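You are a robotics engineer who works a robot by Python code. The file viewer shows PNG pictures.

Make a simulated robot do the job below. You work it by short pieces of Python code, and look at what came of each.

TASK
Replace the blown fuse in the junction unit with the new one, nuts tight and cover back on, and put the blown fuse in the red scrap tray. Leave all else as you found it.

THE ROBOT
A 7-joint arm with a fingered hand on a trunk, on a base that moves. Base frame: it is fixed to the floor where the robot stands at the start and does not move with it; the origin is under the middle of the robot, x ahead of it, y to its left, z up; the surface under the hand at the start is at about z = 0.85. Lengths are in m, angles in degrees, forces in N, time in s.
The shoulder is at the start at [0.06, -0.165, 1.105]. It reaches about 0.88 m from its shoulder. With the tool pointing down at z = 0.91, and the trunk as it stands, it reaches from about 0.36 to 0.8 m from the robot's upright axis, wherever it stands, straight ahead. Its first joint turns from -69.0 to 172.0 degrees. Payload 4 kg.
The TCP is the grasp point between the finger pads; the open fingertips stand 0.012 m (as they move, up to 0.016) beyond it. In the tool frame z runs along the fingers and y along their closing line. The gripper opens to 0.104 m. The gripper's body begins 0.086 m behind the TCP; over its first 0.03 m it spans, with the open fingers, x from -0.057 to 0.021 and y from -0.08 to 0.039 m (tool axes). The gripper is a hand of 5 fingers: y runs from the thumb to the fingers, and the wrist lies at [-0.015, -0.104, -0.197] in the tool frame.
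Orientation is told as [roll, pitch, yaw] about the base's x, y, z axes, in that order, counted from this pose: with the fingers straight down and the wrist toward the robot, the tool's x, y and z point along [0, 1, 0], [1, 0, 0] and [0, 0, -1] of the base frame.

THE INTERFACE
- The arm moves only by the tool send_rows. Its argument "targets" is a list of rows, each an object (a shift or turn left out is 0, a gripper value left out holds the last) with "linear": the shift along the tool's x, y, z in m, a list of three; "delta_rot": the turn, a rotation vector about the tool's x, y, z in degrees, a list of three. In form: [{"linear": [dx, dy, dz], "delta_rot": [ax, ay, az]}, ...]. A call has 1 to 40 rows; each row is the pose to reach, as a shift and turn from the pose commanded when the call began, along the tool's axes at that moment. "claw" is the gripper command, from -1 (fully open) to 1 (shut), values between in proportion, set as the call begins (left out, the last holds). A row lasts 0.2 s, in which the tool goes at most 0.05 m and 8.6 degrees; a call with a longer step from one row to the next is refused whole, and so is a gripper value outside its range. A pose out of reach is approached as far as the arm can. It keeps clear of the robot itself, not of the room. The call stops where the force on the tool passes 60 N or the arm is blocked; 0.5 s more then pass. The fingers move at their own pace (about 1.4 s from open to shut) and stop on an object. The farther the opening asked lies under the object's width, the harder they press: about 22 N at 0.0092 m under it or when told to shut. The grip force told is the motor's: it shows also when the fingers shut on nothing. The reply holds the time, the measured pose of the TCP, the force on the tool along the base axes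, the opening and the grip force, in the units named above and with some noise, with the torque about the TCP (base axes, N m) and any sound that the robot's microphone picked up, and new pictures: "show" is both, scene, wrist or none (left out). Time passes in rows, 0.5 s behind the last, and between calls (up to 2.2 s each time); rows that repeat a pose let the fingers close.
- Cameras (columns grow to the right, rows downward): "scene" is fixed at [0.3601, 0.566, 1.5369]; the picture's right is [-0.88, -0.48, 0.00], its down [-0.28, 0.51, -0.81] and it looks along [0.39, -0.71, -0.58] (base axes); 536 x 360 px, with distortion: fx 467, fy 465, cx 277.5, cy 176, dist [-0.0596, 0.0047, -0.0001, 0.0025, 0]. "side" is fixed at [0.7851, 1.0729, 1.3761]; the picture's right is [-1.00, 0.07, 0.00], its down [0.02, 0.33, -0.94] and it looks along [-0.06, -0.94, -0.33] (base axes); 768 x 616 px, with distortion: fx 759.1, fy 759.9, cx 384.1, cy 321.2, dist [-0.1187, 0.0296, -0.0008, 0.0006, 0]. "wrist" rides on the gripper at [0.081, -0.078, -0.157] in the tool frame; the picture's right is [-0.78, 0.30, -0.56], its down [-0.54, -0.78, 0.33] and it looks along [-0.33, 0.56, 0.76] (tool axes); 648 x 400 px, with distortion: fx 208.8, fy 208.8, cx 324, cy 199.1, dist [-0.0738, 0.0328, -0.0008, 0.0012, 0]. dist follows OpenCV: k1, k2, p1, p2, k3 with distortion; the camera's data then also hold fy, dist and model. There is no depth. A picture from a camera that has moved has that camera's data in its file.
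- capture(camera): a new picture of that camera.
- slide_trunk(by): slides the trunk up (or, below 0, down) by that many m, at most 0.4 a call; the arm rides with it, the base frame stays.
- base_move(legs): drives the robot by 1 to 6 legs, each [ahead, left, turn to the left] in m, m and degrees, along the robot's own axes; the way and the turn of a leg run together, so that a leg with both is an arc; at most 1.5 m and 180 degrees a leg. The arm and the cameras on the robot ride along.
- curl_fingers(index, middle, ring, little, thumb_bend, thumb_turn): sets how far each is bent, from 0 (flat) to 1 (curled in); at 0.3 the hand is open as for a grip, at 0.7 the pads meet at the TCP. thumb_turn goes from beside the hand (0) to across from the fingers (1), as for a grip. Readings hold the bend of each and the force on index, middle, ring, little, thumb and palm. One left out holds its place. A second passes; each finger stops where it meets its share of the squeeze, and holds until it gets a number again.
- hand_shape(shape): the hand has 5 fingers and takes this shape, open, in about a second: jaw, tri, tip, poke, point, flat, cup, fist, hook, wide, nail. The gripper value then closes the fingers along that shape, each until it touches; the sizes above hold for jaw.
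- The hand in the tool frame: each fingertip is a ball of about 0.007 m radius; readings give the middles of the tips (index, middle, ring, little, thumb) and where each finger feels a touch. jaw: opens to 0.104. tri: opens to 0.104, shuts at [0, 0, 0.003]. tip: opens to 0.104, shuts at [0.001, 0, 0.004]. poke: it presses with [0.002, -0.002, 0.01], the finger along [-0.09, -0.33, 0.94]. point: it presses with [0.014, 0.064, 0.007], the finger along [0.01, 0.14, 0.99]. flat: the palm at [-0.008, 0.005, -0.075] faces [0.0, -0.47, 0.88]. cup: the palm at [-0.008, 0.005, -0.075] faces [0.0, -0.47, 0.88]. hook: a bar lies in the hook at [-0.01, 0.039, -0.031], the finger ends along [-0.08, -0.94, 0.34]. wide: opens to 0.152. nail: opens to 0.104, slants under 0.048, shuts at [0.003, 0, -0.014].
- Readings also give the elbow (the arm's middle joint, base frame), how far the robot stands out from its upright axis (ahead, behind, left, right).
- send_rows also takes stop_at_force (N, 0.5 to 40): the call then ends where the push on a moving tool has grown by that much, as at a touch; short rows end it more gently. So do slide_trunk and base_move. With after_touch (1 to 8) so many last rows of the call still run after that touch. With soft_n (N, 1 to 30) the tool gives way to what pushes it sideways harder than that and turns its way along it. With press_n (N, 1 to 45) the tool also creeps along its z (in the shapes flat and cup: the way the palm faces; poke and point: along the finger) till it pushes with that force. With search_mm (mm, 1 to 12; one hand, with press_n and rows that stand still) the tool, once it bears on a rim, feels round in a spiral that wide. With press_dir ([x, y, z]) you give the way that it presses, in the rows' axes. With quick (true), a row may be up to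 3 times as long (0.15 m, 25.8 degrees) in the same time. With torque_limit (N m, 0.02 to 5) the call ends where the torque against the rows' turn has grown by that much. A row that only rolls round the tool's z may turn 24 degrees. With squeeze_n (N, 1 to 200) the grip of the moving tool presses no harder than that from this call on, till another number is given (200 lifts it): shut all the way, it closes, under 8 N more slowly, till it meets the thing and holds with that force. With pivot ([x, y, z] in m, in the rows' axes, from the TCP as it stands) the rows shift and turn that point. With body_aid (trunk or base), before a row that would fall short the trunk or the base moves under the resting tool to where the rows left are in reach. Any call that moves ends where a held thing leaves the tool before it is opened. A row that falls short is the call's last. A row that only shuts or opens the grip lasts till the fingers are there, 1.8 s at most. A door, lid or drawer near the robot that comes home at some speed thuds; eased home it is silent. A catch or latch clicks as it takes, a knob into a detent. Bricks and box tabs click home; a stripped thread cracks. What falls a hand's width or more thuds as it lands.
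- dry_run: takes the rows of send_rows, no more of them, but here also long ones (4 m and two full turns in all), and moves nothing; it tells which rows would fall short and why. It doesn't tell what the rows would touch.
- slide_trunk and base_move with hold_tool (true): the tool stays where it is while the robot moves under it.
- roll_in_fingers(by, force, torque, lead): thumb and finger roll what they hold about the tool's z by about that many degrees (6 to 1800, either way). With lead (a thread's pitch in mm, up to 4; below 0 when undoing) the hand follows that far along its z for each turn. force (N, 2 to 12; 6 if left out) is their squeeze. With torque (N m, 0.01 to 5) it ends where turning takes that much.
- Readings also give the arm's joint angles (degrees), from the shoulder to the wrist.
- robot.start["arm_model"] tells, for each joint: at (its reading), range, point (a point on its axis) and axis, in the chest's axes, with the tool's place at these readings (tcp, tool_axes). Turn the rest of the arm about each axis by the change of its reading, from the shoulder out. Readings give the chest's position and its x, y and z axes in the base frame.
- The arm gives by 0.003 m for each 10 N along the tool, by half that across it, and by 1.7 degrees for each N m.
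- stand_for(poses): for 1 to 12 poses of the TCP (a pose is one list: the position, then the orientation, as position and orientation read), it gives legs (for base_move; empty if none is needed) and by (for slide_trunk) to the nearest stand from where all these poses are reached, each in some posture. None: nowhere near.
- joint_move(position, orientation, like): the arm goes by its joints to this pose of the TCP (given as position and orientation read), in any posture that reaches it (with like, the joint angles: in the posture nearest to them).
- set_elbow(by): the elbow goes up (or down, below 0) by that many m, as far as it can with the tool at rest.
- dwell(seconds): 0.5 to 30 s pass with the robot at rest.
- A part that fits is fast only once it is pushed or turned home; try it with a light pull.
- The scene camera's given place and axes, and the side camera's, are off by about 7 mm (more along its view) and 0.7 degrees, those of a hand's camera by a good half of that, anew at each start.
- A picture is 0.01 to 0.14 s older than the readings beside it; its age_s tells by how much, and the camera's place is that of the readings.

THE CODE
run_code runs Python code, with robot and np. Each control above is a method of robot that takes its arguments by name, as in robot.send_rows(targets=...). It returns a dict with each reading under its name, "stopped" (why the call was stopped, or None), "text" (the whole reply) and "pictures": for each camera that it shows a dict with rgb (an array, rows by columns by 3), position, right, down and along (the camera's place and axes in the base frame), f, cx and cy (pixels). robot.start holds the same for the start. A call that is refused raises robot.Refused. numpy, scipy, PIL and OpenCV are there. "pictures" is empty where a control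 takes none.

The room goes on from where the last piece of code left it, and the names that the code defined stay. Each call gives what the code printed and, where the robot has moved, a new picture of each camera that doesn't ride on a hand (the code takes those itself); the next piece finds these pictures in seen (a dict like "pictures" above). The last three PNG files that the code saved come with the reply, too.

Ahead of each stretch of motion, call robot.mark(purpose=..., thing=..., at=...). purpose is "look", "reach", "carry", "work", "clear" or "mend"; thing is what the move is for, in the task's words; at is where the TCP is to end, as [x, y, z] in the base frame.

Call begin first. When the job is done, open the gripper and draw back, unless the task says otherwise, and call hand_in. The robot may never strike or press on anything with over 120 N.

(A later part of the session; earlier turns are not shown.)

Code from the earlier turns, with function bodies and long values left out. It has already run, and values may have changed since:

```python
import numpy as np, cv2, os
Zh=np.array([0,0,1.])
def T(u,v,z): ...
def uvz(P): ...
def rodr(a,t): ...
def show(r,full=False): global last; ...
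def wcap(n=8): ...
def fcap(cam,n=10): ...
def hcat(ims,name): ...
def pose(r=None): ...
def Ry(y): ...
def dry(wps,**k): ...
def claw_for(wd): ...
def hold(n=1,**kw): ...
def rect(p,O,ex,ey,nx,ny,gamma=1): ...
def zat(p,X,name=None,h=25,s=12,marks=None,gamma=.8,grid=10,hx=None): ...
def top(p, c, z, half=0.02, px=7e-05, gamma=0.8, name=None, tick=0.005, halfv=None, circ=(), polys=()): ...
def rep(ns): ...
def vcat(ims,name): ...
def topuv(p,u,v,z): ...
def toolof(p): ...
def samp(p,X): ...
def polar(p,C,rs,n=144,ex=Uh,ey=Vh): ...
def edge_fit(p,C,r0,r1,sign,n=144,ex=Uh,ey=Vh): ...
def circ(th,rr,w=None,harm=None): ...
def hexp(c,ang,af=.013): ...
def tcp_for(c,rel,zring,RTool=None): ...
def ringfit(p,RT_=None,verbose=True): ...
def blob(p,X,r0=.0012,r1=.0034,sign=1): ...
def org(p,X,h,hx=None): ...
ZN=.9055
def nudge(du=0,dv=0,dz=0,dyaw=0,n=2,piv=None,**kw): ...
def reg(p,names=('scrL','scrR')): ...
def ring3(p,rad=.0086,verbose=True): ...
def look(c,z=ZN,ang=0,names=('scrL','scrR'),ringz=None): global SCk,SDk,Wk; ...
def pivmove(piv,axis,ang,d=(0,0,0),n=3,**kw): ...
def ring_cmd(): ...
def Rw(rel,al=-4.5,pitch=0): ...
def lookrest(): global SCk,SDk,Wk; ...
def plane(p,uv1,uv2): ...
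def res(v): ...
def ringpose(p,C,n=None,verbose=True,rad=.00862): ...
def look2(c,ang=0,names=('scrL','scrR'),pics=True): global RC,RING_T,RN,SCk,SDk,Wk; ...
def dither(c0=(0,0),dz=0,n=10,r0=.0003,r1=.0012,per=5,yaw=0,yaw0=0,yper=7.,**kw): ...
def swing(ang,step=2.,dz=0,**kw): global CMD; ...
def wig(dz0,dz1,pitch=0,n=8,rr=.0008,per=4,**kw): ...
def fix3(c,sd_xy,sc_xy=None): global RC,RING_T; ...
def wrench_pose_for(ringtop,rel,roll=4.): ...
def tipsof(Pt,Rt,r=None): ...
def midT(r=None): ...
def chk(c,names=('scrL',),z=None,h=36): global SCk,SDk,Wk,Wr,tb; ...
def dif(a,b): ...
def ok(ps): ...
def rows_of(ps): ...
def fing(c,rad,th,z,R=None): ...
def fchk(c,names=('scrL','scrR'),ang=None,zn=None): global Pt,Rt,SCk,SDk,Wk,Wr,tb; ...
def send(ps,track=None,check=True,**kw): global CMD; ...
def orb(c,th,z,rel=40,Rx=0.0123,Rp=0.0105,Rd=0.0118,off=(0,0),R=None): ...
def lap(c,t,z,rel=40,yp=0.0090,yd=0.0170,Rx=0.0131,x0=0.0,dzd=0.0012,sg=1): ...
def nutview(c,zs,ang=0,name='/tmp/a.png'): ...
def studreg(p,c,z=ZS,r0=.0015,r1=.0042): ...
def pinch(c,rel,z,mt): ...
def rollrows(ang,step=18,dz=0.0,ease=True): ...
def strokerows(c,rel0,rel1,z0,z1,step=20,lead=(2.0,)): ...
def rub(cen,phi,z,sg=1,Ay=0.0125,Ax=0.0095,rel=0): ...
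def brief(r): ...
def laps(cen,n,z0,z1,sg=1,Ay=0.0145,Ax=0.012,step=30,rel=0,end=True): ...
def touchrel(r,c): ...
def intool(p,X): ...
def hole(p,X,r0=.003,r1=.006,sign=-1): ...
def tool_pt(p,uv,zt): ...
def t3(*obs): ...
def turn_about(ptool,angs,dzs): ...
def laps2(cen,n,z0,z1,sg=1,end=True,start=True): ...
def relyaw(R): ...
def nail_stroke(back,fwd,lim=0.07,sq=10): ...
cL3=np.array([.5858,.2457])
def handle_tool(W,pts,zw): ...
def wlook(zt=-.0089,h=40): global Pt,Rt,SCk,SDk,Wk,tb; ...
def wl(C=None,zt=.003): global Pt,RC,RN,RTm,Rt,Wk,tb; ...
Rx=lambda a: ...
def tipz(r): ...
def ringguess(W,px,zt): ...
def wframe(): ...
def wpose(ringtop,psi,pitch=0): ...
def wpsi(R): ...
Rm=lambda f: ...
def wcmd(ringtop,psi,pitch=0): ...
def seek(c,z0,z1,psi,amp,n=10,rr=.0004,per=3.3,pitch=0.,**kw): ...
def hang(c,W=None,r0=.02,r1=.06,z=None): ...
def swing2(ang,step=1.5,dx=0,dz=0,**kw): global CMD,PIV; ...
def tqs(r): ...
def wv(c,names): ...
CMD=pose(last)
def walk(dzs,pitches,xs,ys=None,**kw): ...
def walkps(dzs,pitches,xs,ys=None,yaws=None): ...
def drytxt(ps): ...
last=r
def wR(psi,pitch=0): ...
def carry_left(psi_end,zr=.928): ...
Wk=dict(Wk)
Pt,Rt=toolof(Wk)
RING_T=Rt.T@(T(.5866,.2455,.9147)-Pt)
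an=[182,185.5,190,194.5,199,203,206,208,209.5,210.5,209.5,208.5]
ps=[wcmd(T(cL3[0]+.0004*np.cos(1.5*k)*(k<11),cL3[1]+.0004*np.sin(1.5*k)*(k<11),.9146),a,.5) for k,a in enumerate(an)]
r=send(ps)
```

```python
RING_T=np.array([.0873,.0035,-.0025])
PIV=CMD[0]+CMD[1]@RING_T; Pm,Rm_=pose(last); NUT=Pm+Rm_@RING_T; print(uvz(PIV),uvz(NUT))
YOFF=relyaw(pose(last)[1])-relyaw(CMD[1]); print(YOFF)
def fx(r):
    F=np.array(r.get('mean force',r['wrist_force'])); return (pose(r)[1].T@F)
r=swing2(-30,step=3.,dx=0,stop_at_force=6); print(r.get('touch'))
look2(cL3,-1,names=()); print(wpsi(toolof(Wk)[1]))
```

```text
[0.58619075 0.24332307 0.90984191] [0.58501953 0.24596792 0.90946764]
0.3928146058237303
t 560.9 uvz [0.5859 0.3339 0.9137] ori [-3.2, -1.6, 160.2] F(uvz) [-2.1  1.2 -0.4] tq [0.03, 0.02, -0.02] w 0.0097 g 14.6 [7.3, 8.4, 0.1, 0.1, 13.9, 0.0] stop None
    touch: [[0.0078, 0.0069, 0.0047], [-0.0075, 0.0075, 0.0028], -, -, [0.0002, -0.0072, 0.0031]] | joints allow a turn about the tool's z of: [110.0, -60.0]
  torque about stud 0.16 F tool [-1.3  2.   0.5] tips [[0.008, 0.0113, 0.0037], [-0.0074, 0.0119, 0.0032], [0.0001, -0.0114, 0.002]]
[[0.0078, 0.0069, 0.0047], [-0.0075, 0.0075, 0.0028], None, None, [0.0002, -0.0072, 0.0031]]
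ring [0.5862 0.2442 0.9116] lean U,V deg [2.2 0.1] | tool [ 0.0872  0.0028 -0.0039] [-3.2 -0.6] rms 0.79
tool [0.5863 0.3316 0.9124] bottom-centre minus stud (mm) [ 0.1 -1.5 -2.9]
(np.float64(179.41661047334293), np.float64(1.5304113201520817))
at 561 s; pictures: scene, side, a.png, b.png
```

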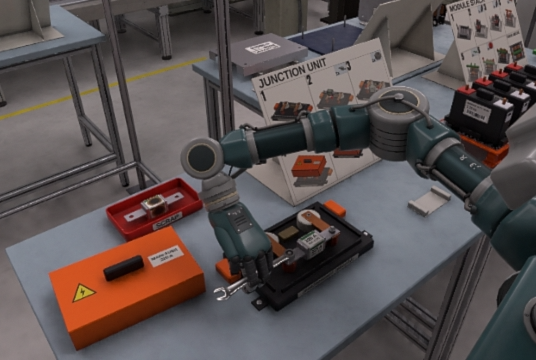

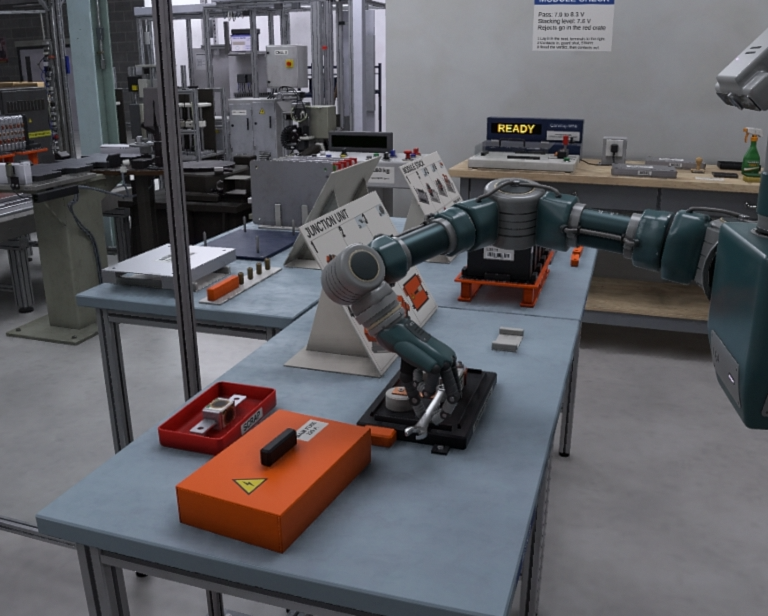

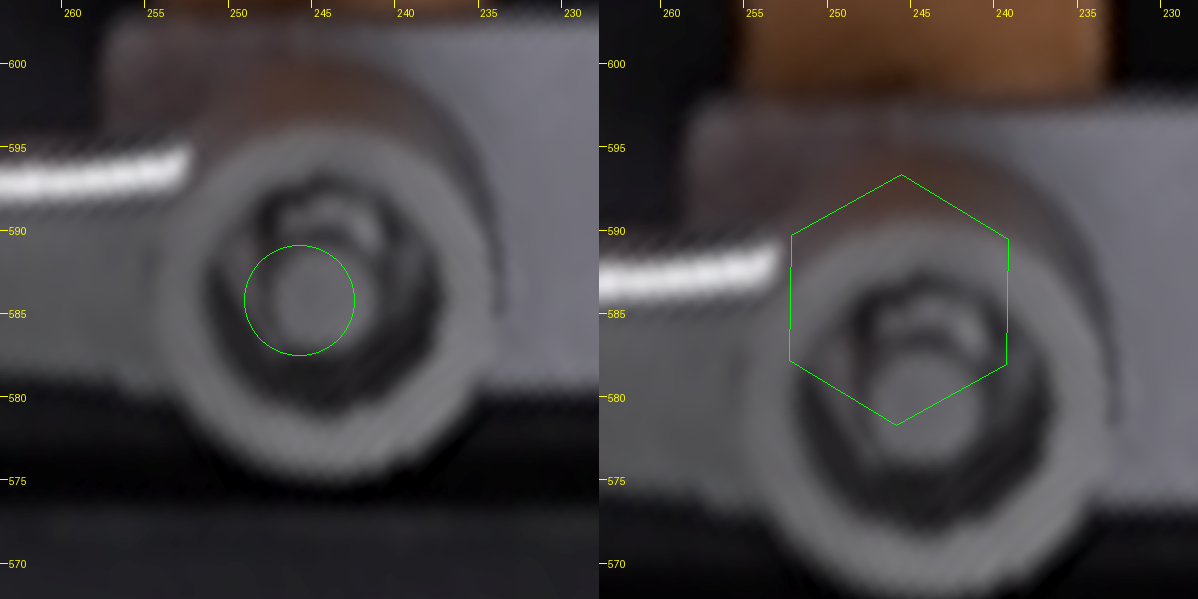

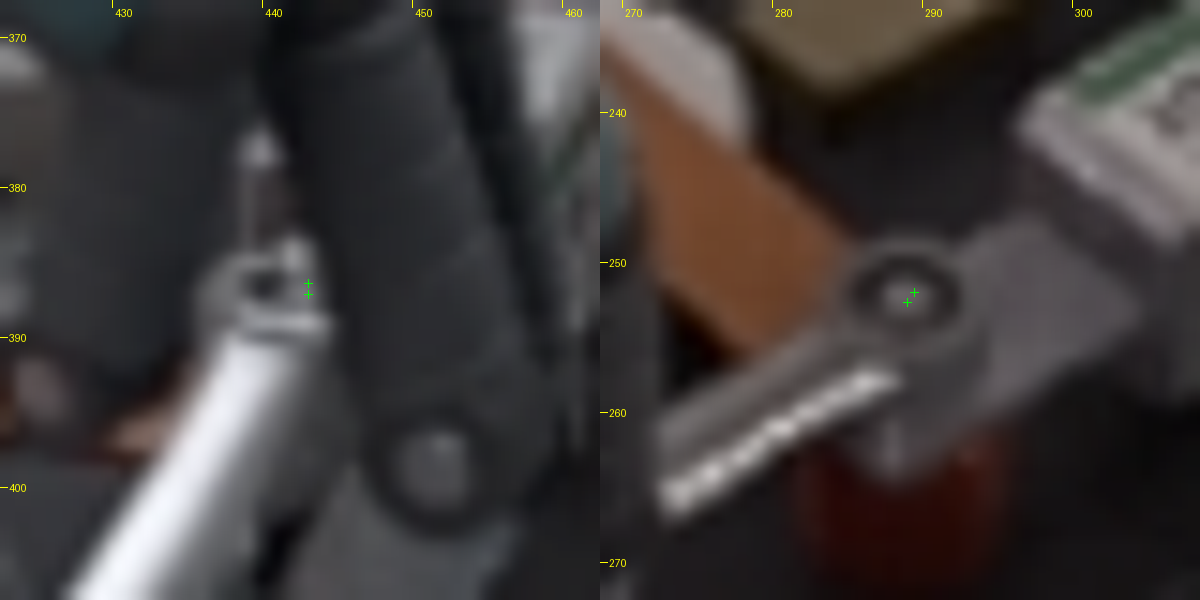

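```python
r=swing2(-42,step=3.,dx=-.0004,dz=-.001,stop_at_force=6); print(r.get('touch'))
look2(cL3,-1,names=()); print(wpsi(toolof(Wk)[1]))
```

```text
t 564.2 uvz [0.6447 0.3117 0.912 ] ori [-3.3, -1.7, 118.1] F(uvz) [-4.3  1.7 -0.2] tq [0.08, 0.05, 0.02] w 0.0097 g 14.9 [7.6, 9.1, 0.1, 0.1, 13.0, 0.1] stop None
    touch: [[0.0085, 0.0075, 0.0045], [-0.0081, 0.0077, 0.0038], -, -, [0.0002, -0.0059, 0.0025]] | joints allow a turn about the tool's z of: [80.0, -90.0]
  torque about stud 0.41 F tool [1.5 4.4 0.2] tips [[0.008, 0.0113, 0.0037], [-0.0074, 0.0119, 0.0032], [0.0001, -0.0114, 0.002]]
[[0.0085, 0.0075, 0.0045], [-0.0081, 0.0077, 0.0038], None, None, [0.0002, -0.0059, 0.0025]]
ring [0.5883 0.2415 0.917 ] lean U,V deg [ 1.5 -1.4] | tool [ 0.0872 -0.0015 -0.0107] [-3.1 -0.4] rms 1.35
tool [0.6438 0.3093 0.9113] bottom-centre minus stud (mm) [ 2.2 -4.   2.5]
(np.float64(140.1454891394283), np.float64(-2.7749467355050066))
at 564 s; pictures: scene, side, a.png, b.png
```

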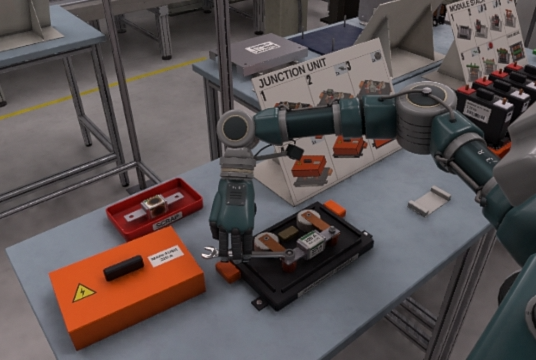

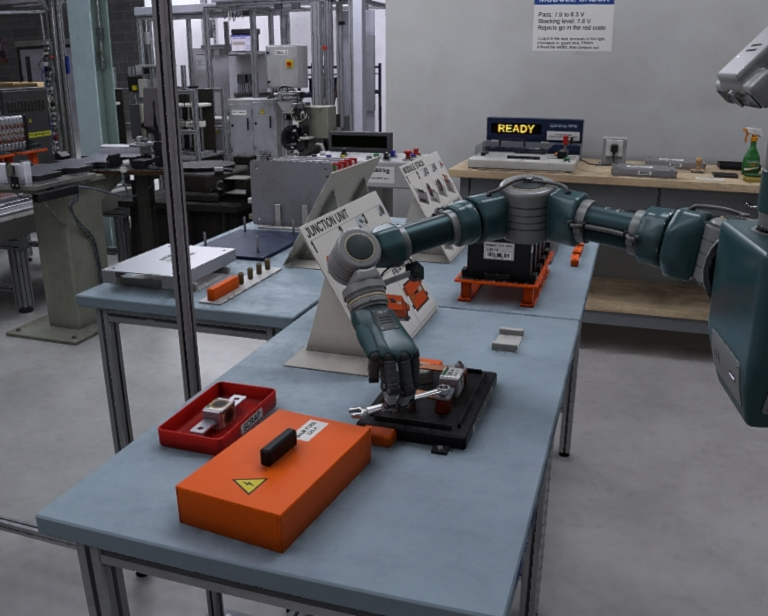

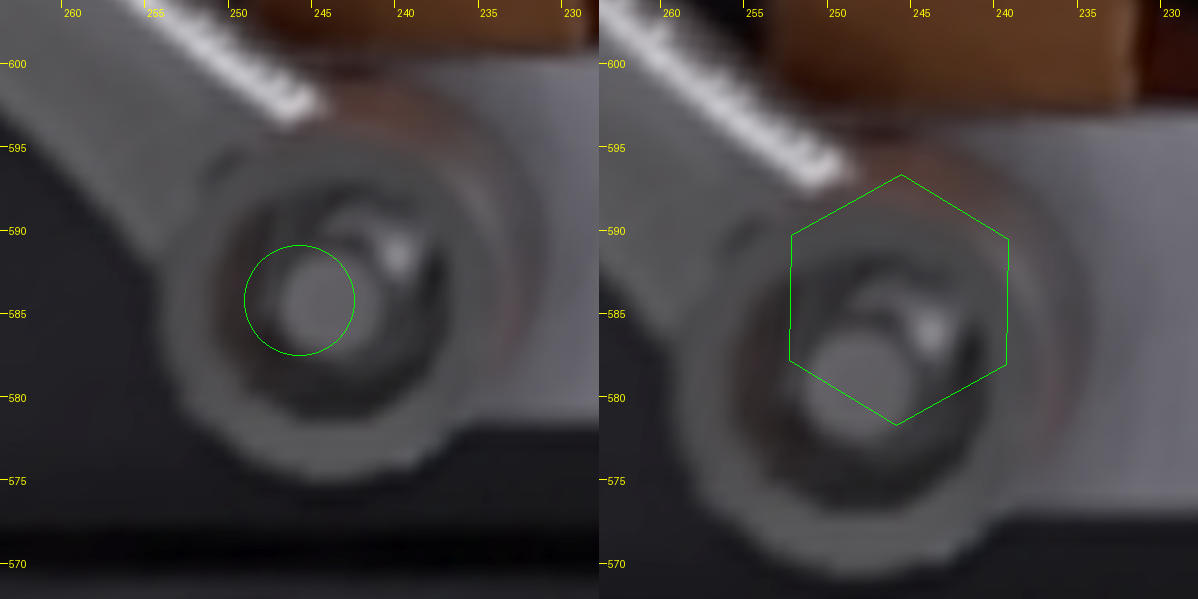

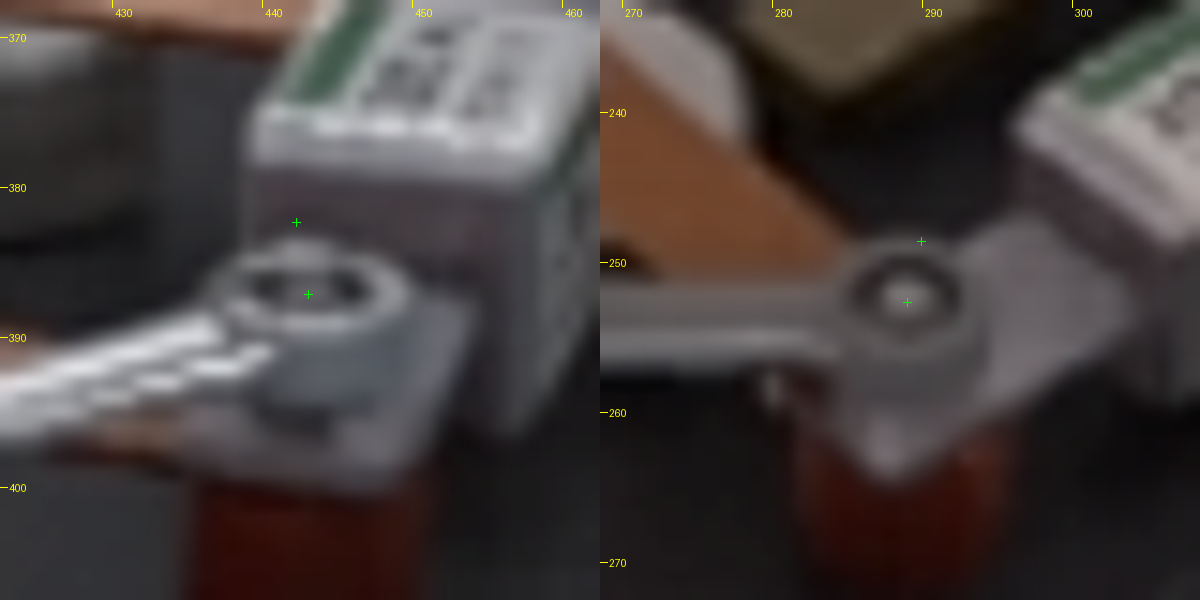

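```python
RING_T=np.array([.0873,.0025,-.004])
r=swing2(-34,step=2.,dx=.0005,dz=.0004,stop_at_force=3.8); print(r.get('touch'), relyaw(pose(r)[1]))
Wk=wcap(10); SCk=fcap('scene',8); SDk=fcap('side',8); Pt,Rt=toolof(Wk)
hcat([top(Wk,cL3,ZN,half=.016,px=5e-5,gamma=.6),zat(SDk,T(*cL3,.91),h=20,s=16)],'/tmp/a.png')
```

```text
t 567.2 uvz [0.6653 0.2841 0.9121] ori [-3.3, -1.9, 95.9] F(uvz) [ 0.2  1.9 -0.8] tq [0.02, -0.02, -0.01] w 0.0098 g 14.5 [6.9, 8.0, 0.0, 0.0, 13.7, 0.1] stop stopped in row 13: the force on the tool changed by as much as was asked; the commanded pose now lies on the row's line, as far along as the tool got
    touch: [[0.0085, 0.009, 0.0043], [-0.0074, 0.0078, 0.0041], -, -, [0.0005, -0.0056, 0.003]] | joints allow a turn about the tool's z of: [60.0, -110.0] | stopped in row 13: the force on the tool changed by as much as was asked; the commanded pose now lies on the row's line, as far along as the tool got
  torque about stud 0.14 F tool [-1.   1.6  0.9] tips [[0.008, 0.0113, 0.0037], [-0.007, 0.0132, 0.004], [-0.001, -0.0113, 0.0019]]
[[0.0085, 0.009, 0.0043], [-0.0074, 0.0078, 0.0041], None, None, [0.0005, -0.0056, 0.003]] 117.39999999999998
at 567 s; pictures: scene, side, a.png
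```

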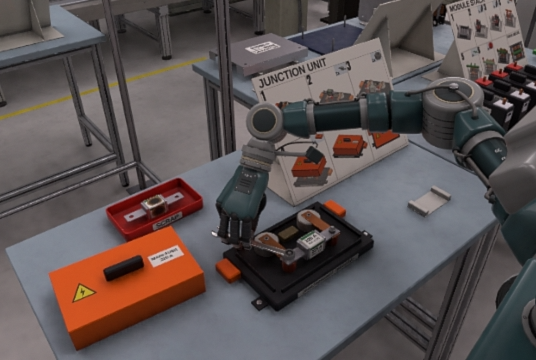

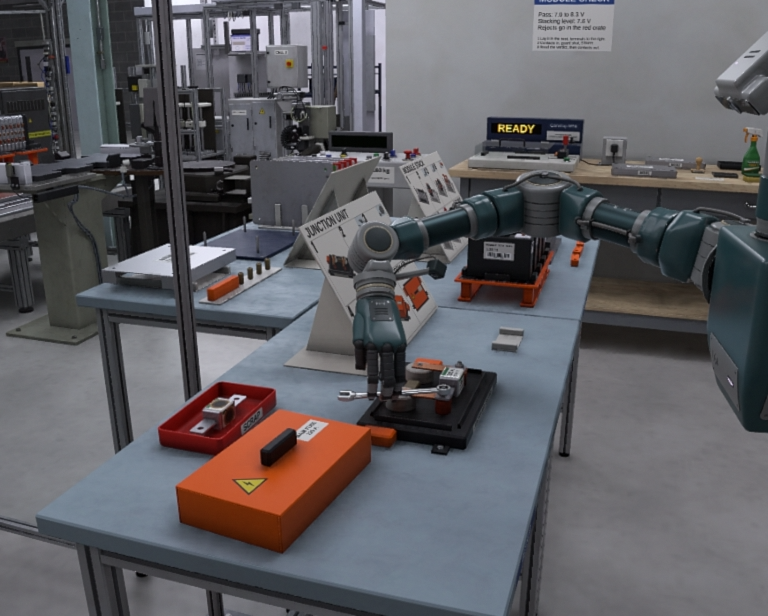

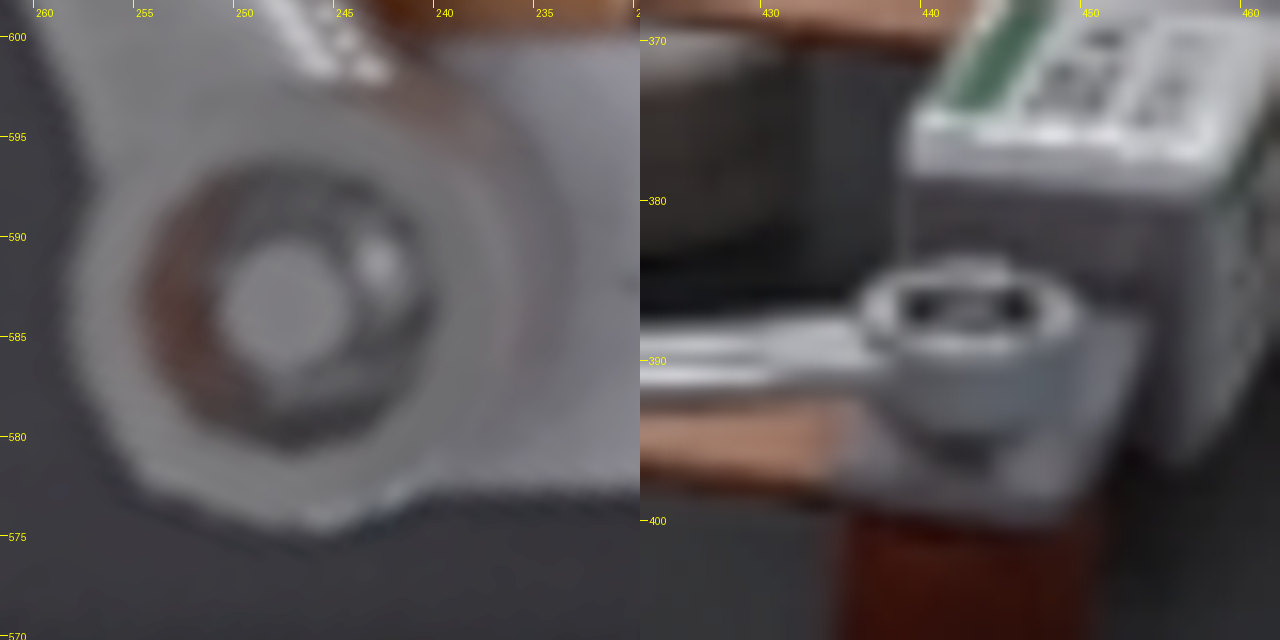

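```python
CMD=pose(last); YOFF=0; RING_T=np.array([.0873,.0018,-.004]); PIV=CMD[0]+CMD[1]@RING_T; NUT=PIV.copy(); print(uvz(PIV))
r=swing2(-13,step=2.,dx=-.0003,stop_at_force=8); print(r.get('touch'), relyaw(pose(r)[1]))
F=fx(r)
if abs(F[1])<7.5 and not r['stopped']:
    r=swing2(-11,step=1.6,dx=float(np.clip(F[0]/3000,-.001,.001)),stop_at_force=5); print(r.get('touch'), relyaw(pose(r)[1]))
Wk=wcap(10); SCk=fcap('scene',8); SDk=fcap('side',8); Pt,Rt=toolof(Wk)
a0=relyaw(pose(r)[1])-1.5
hcat([top(Wk,(.62,.2457),.907,half=.05,halfv=.03,px=1.56e-4,polys=[[(cL3[0],cL3[1]),(cL3[0]+.08*np.cos(np.radians(270+a0)),cL3[1]+.08*np.sin(np.radians(270+a0)))]]),top(Wk,cL3,ZN,half=.016,px=5e-5,gamma=.6)],'/tmp/a.png')
hcat([zat(SDk,T(.64,.2457,.91),h=22,s=9,hx=70)],'/tmp/b.png')
```

```text
[0.58684583 0.24550338 0.91112827]
t 569.0 uvz [0.6718 0.2691 0.9124] ori [-3.4, -2.1, 83.3] F(uvz) [-2.3  5.6 -1.5] tq [0.04, 0.0, 0.01] w 0.0097 g 14.8 [7.9, 9.5, 0.1, 0.0, 12.0, 0.1] stop None
    touch: [[0.0075, 0.0077, 0.0035], [-0.0076, 0.0089, 0.0043], -, -, [-0.0006, -0.0052, 0.0015]] | joints allow a turn about the tool's z of: [50.0, -120.0]
  torque about stud 0.54 F tool [0.9 6.  1.7] tips [[0.0076, 0.0127, 0.0042], [-0.007, 0.0132, 0.004], [-0.0009, -0.01, 0.0021]]
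[[0.0075, 0.0077, 0.0035], [-0.0076, 0.0089, 0.0043], None, None, [-0.0006, -0.0052, 0.0015]] 104.80000000000001
t 570.8 uvz [0.6738 0.252  0.913 ] ori [-3.8, -1.9, 72.1] F(uvz) [ 0.3  6.6 -1. ] tq [0.08, -0.04, 0.02] w 0.0097 g 15.1 [8.1, 10.1, 0.1, 0.1, 11.6, 0.1] stop None
    touch: [[0.0081, 0.0085, 0.0033], [-0.0068, 0.0088, 0.0033], -, -, [-0.001, -0.005, 0.0015]] | joints allow a turn about the tool's z of: [40.0, -130.0]
  torque about stud 0.59 F tool [-0.6  6.5  1.3] tips [[0.0076, 0.0127, 0.0042], [-0.007, 0.0132, 0.004], [-0.0009, -0.01, 0.0021]]
[[0.0081, 0.0085, 0.0033], [-0.0068, 0.0088, 0.0033], None, None, [-0.001, -0.005, 0.0015]] 93.60000000000002
at 571 s; pictures: scene, side, a.png, b.png
```

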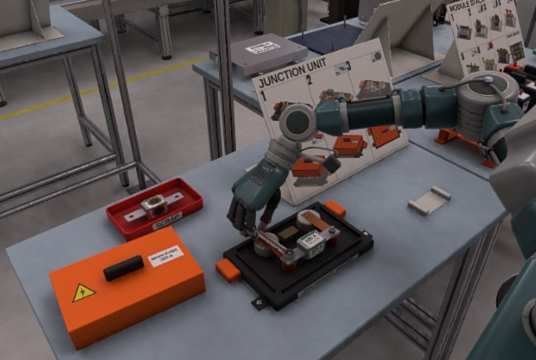

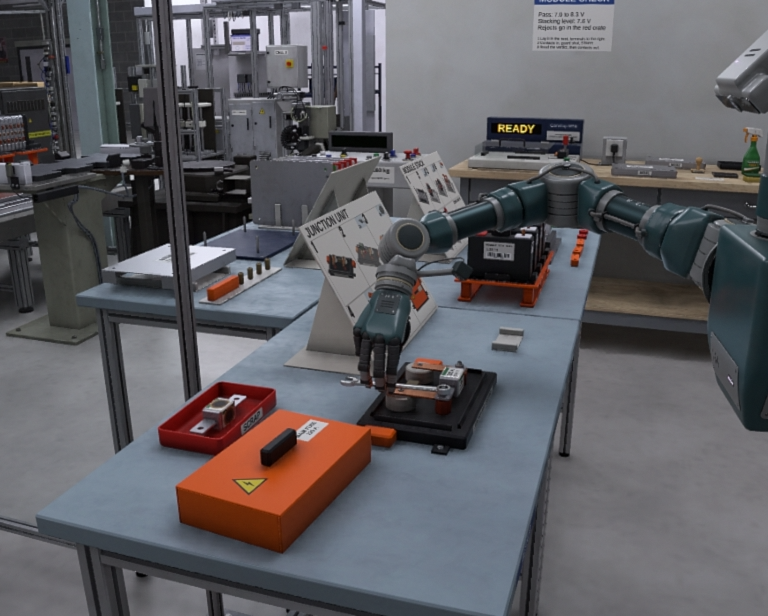

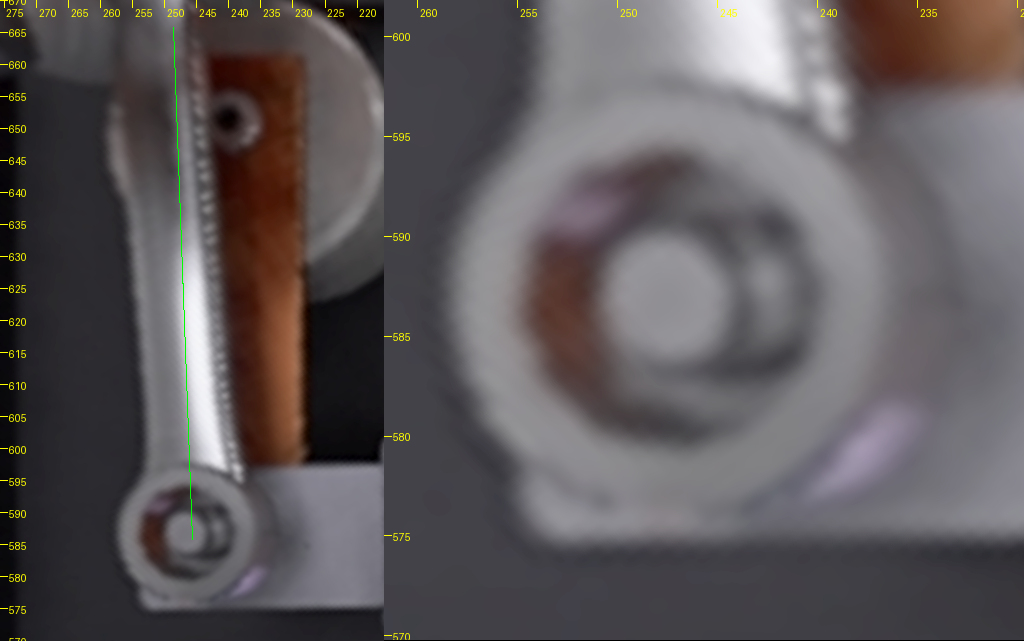

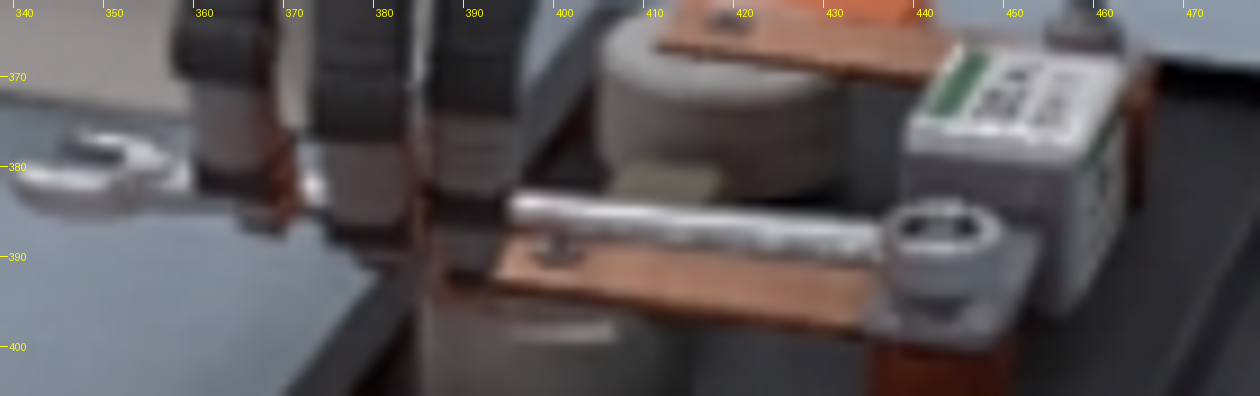

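```python
r=swing2(-5,step=1.7,dx=-.0002,dz=.0006,stop_at_force=4); print(relyaw(pose(r)[1]))
robot.mark(purpose='clear',thing='wrench',at=[float(x) for x in CMD[0]+[0,0,.02]])
P,R=CMD
ps=[(PIV+rodr(Zh,np.radians(5.2*f))@(P-PIV),rodr(Zh,np.radians(5.2*f))@R) for f in (.4,.8,1,1,1,1)]
r=send(ps); tqs(r); print(r.get('touch'), r['bend'], r['fingertips'][2], relyaw(pose(r)[1]))
Wk=wcap(10); SCk=fcap('scene',8); SDk=fcap('side',8); Pt,Rt=toolof(Wk)
a0=relyaw(pose(r)[1])-1.5
hcat([top(Wk,(.62,.2457),.907,half=.05,halfv=.03,px=1.56e-4,polys=[[(cL3[0],cL3[1]),(cL3[0]+.08*np.cos(np.radians(270+a0)),cL3[1]+.08*np.sin(np.radians(270+a0)))]]),top(Wk,cL3,ZN,half=.016,px=5e-5,gamma=.6)],'/tmp/a.png')
hcat([zat(SDk,T(.64,.2457,.91),h=22,s=9,hx=70)],'/tmp/b.png')
```

```text
t 571.8 uvz [0.6724 0.244  0.9123] ori [-3.8, -2.0, 67.3] F(uvz) [ 0.   7.3 -2.2] tq [0.08, 0.01, 0.01] w 0.0097 g 15.5 [8.1, 10.1, 0.0, 0.1, 11.4, 0.0] stop None
    touch: [[0.0074, 0.0084, 0.0036], [-0.0069, 0.0086, 0.0033], -, -, [-0.001, -0.0051, 0.002]] | joints allow a turn about the tool's z of: [30.0, -130.0]
  torque about stud 0.64 F tool [0.3 7.2 2.4] tips [[0.0076, 0.0127, 0.0042], [-0.007, 0.0132, 0.004], [-0.0009, -0.01, 0.0021]]
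88.80000000000001
t 573.0 uvz [0.6741 0.2507 0.9137] ori [-3.4, -1.9, 72.1] F(uvz) [ 0.6  0.2 -0.8] tq [0.02, -0.02, 0.0] w 0.0097 g 14.6 [6.6, 8.1, 0.0, 0.1, 14.7, 0.0] stop None
    mean force: [0.84, 0.14, -0.63] | touch: [[0.008, 0.0077, 0.0043], [-0.0078, 0.0084, 0.0034], -, -, [-0.0002, -0.0067, 0.0031]] | joints allow a turn about the tool's z of: [40.0, -130.0]
  torque about stud 0.03 F tool [-0.7  0.4  0.7] tips [[0.0076, 0.0127, 0.0042], [-0.007, 0.0132, 0.004], [0.0002, -0.0099, 0.0017]]
[[0.008, 0.0077, 0.0043], [-0.0078, 0.0084, 0.0034], None, None, [-0.0002, -0.0067, 0.0031]] [0.65, 0.66, 0.63, 1.0, 0.67, 1.0] [-0.0271, 0.018, -0.0007] 93.60000000000002
at 573 s; pictures: scene, side, a.png, b.png
```

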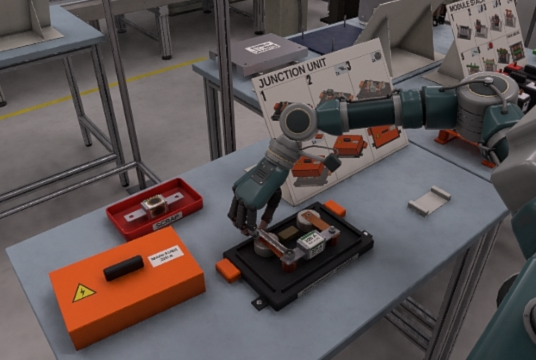

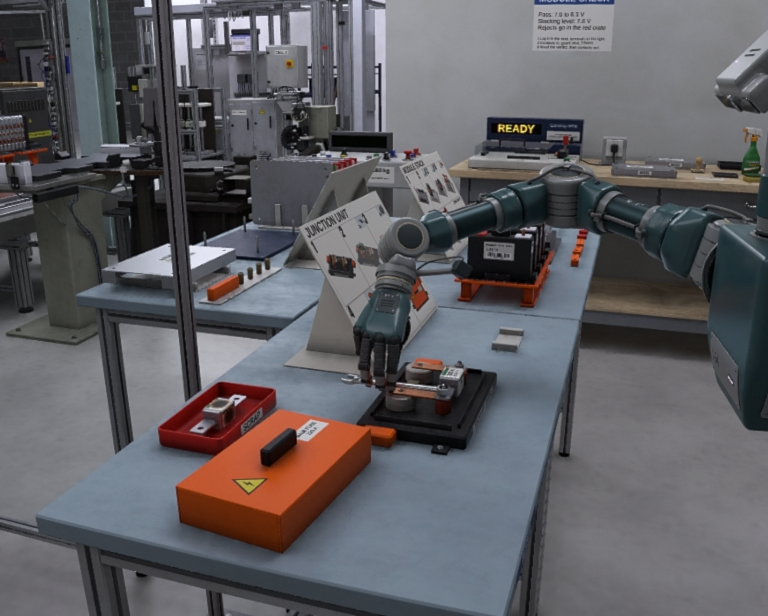

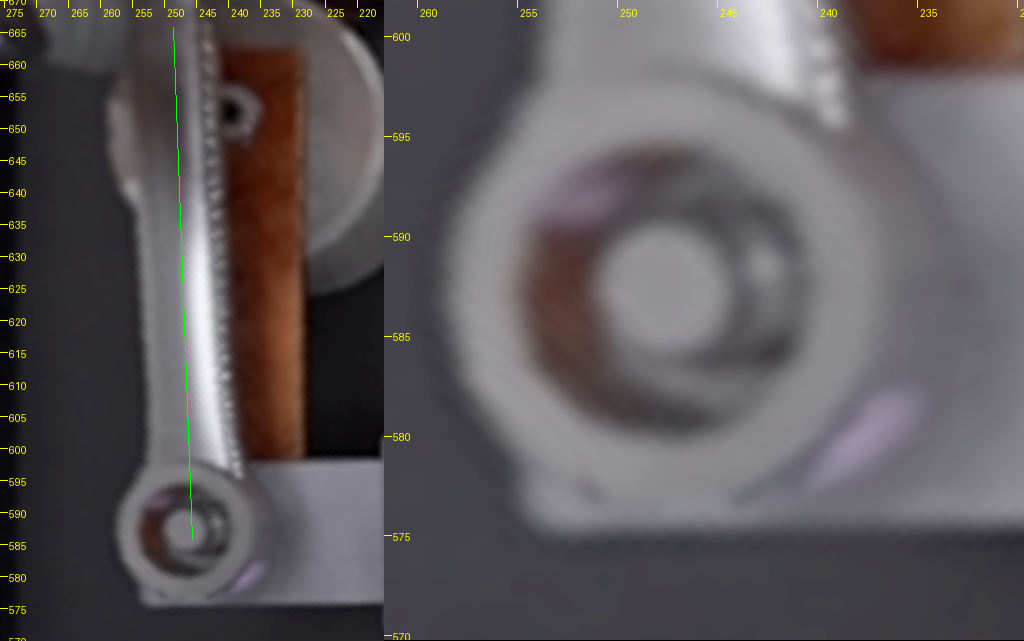

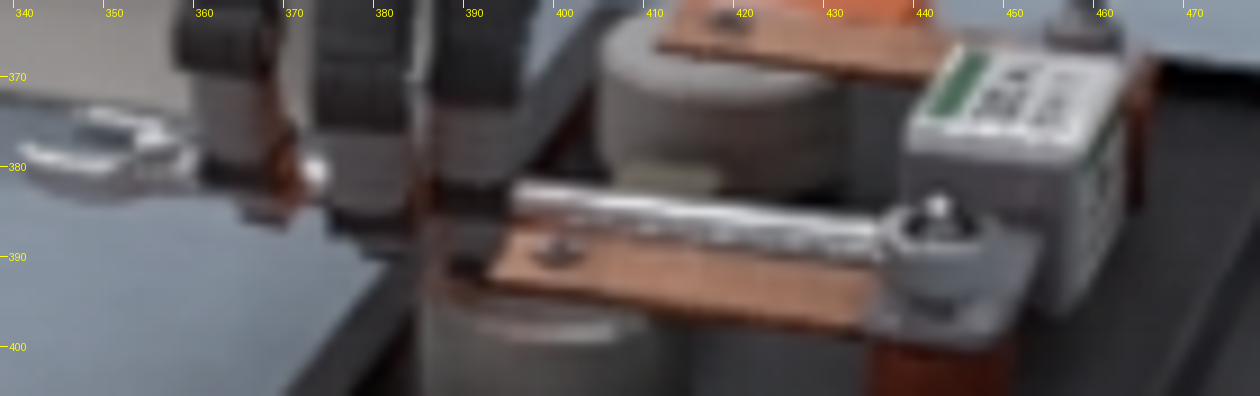

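```python
n=10; k=np.arange(1,n+1)
ps=walkps(list(k*1.5/n),list(-6.0*np.minimum(1,k/7)),list(-.25+.8*np.sin(2*np.pi*k/5)),[.3]*n)
r=send(ps); tqs(r); print(r.get('touch'), r['joint angles'])
Wk=wcap(6); SCk=fcap('scene',8); SDk=fcap('side',8); Pt,Rt=toolof(Wk)
hcat([zat(SDk,T(.64,.2457,.91),h=22,s=9,hx=70)],'/tmp/b.png')
```

```text
t 575.5 uvz [0.6745 0.2504 0.9161] ori [2.5, -1.8, 71.9] F(uvz) [ 0.4 -0.2 -0.8] tq [-0.04, -0.04, 0.01] w 0.0097 g 15.0 [6.4, 8.6, 0.0, 0.0, 14.8, 0.1] stop None
    touch: [[0.0085, 0.0078, 0.0039], [-0.0067, 0.0082, 0.0036], -, -, [-0.0006, -0.006, 0.0032]] | joints allow a turn about the tool's z of: [50.0, -120.0]
  torque about stud -0.01 F tool [-0.4 -0.2  0.8] tips [[0.0076, 0.0127, 0.0042], [-0.007, 0.0132, 0.004], [0.0002, -0.0099, 0.0017]]
[[0.0085, 0.0078, 0.0039], [-0.0067, 0.0082, 0.0036], None, None, [-0.0006, -0.006, 0.0032]] [103.9, 47.4, -112.9, 83.6, 137.2, -59.4, -64.4]
at 575 s; pictures: scene, side, b.png
```

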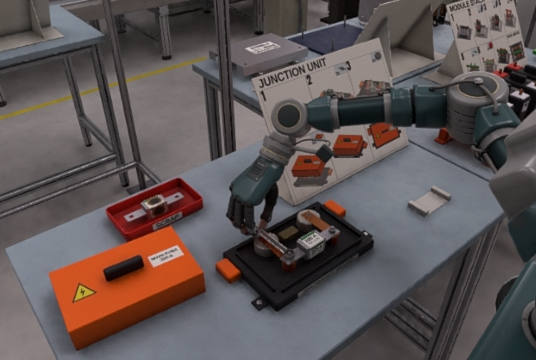

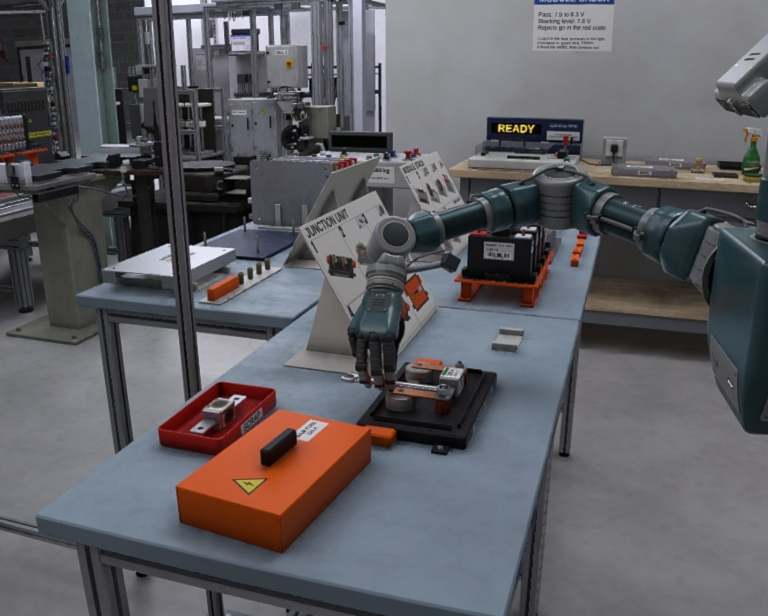

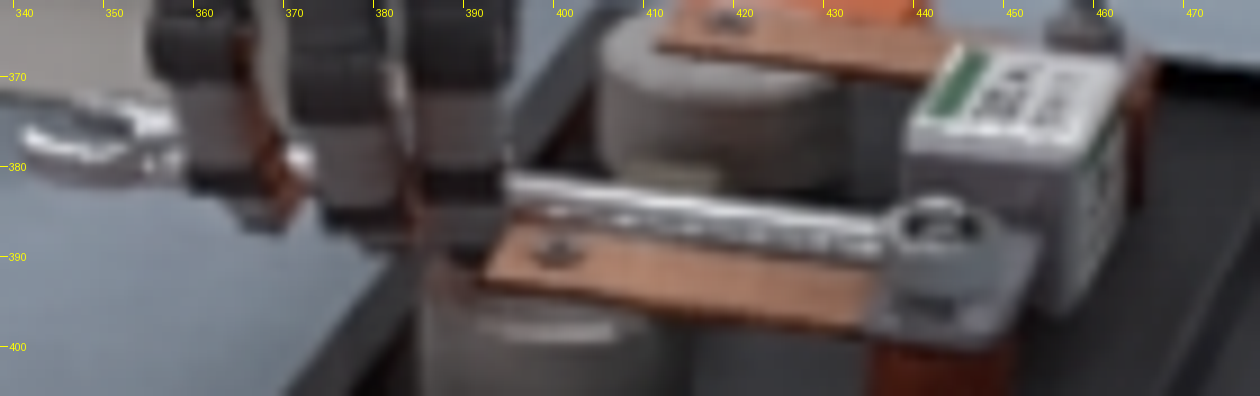

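```python
r=send(walkps([-.8,-1.6,-2.3,-2.3],[2.5,5.5,7.5,7.5],[0,0,0,0])); tqs(r); print(r.get('touch'))
r=robot.curl_fingers(ring=0.72); show(r); print(r['bend'],r['fingertips'],r.get('touch')); tqs(r)
Wk=wcap(6); SCk=fcap('scene',8); SDk=fcap('side',8); Pt,Rt=toolof(Wk)
hcat([zat(SDk,T(.64,.2457,.91),h=22,s=9,hx=70)],'/tmp/b.png')
```

```text
t 576.4 uvz [0.6758 0.2509 0.9139] ori [-4.9, -1.9, 72.2] F(uvz) [-0.9  0.5  0. ] tq [0.01, 0.04, 0.02] w 0.0097 g 14.8 [6.6, 8.1, 0.0, 0.0, 14.8, 0.0] stop None
    touch: [[0.0089, 0.008, 0.004], [-0.0071, 0.0079, 0.003], -, -, [-0.0003, -0.0058, 0.0031]] | joints allow a turn about the tool's z of: [30.0, -130.0]
  torque about stud 0.07 F tool [ 0.8  0.6 -0.1] tips [[0.0078, 0.0119, 0.0037], [-0.007, 0.0132, 0.004], [0.0002, -0.0099, 0.0017]]
[[0.0089, 0.008, 0.004], [-0.0071, 0.0079, 0.003], None, None, [-0.0003, -0.0058, 0.0031]]
t 577.2 uvz [0.6759 0.2506 0.9138] ori [-4.8, -1.9, 72.3] F(uvz) [-1.2 -0.9 -0.9] tq [0.0, 0.0, 0.11] w 0.0097 g 16.3 [5.6, 6.4, 4.0, 0.0, 16.2, 0.1] stop None
    mean force: [-1.21, 0.06, -0.78] | touch: [[0.0074, 0.0075, 0.0044], [-0.007, 0.0067, 0.0027], [-0.0302, 0.0066, 0.0059], -, [0.0001, -0.007, 0.0031]]
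[0.67, 0.67, 0.69, 1.0, 0.66, 1.0] [[0.0078, 0.0119, 0.0037], [-0.0074, 0.012, 0.0045], [-0.0286, 0.0092, -0.0005], [-0.0379, -0.0055, -0.0712], [0.0, -0.0121, 0.003]] [[0.0074, 0.0075, 0.0044], [-0.007, 0.0067, 0.0027], [-0.0302, 0.0066, 0.0059], None, [0.0001, -0.007, 0.0031]]
  torque about stud 0.08 F tool [ 1.2 -0.3  0.7] tips [[0.0078, 0.0119, 0.0037], [-0.0074, 0.012, 0.0045], [0.0, -0.0121, 0.003]]
at 577 s; pictures: scene, side, b.png
```

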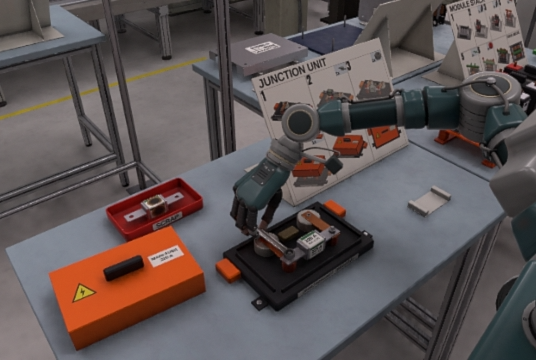

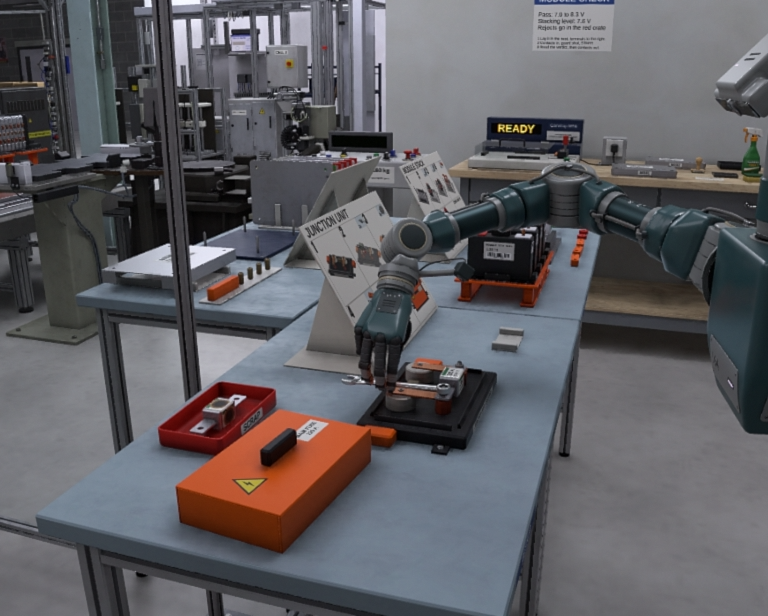

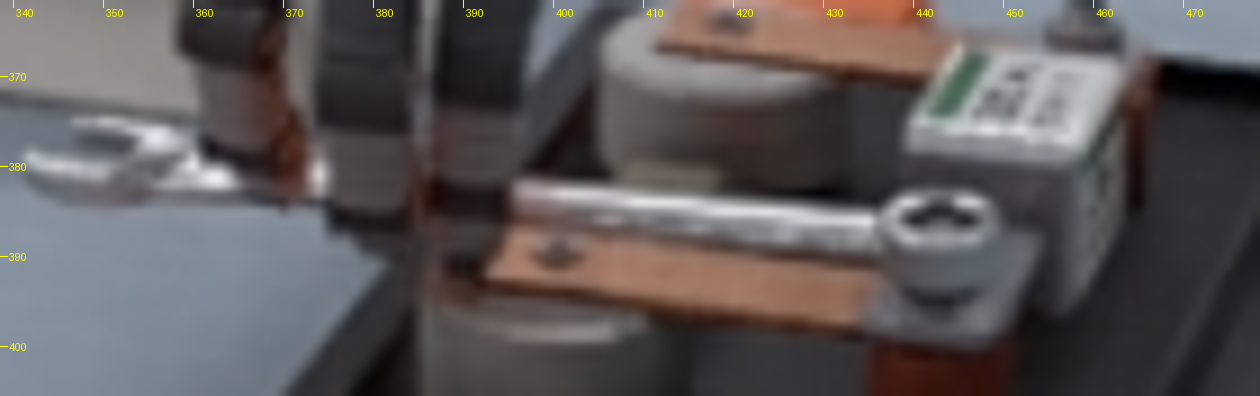

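```python
n=7; k=np.arange(1,n+1)
ps=walkps(list(k*3.0/n),list(-5.0*k/n),[.4,.9,.4,0,.4,.9,.4])
r=send(ps); tqs(r); print(r.get('touch'), r['fingertips'][2])
Wk=wcap(6); SCk=fcap('scene',8); SDk=fcap('side',8); Pt,Rt=toolof(Wk)
hcat([zat(SDk,T(.64,.2457,.91),h=22,s=9,hx=70)],'/tmp/b.png')
hcat([zat(Wk,Pt+Rt@np.array([.045,0,0]),h=55,s=6,hx=90)],'/tmp/a.png')
```

```text
t 578.9 uvz [0.6731 0.2499 0.9148] ori [-0.2, -1.5, 72.3] F(uvz) [ 2.2 -1.2 -1.9] tq [-0.01, -0.11, 0.17] w 0.0098 g 15.5 [4.4, 5.2, 6.3, 0.0, 15.8, 0.0] stop None
    touch: [[0.0074, 0.0058, 0.0041], [-0.0073, 0.0045, 0.0053], [-0.0318, 0.0041, 0.0061], -, [0.0003, -0.0081, 0.0033]] | joints allow a turn about the tool's z of: [40.0, -120.0]
  torque about stud 0.06 F tool [-2.1 -1.4  1.9] tips [[0.0081, 0.011, 0.0046], [-0.007, 0.0102, 0.0032], [-0.0002, -0.0121, 0.0037]]
[[0.0074, 0.0058, 0.0041], [-0.0073, 0.0045, 0.0053], [-0.0318, 0.0041, 0.0061], None, [0.0003, -0.0081, 0.0033]] [-0.0283, 0.008, -0.0012]
at 579 s; pictures: scene, side, b.png, a.png
```

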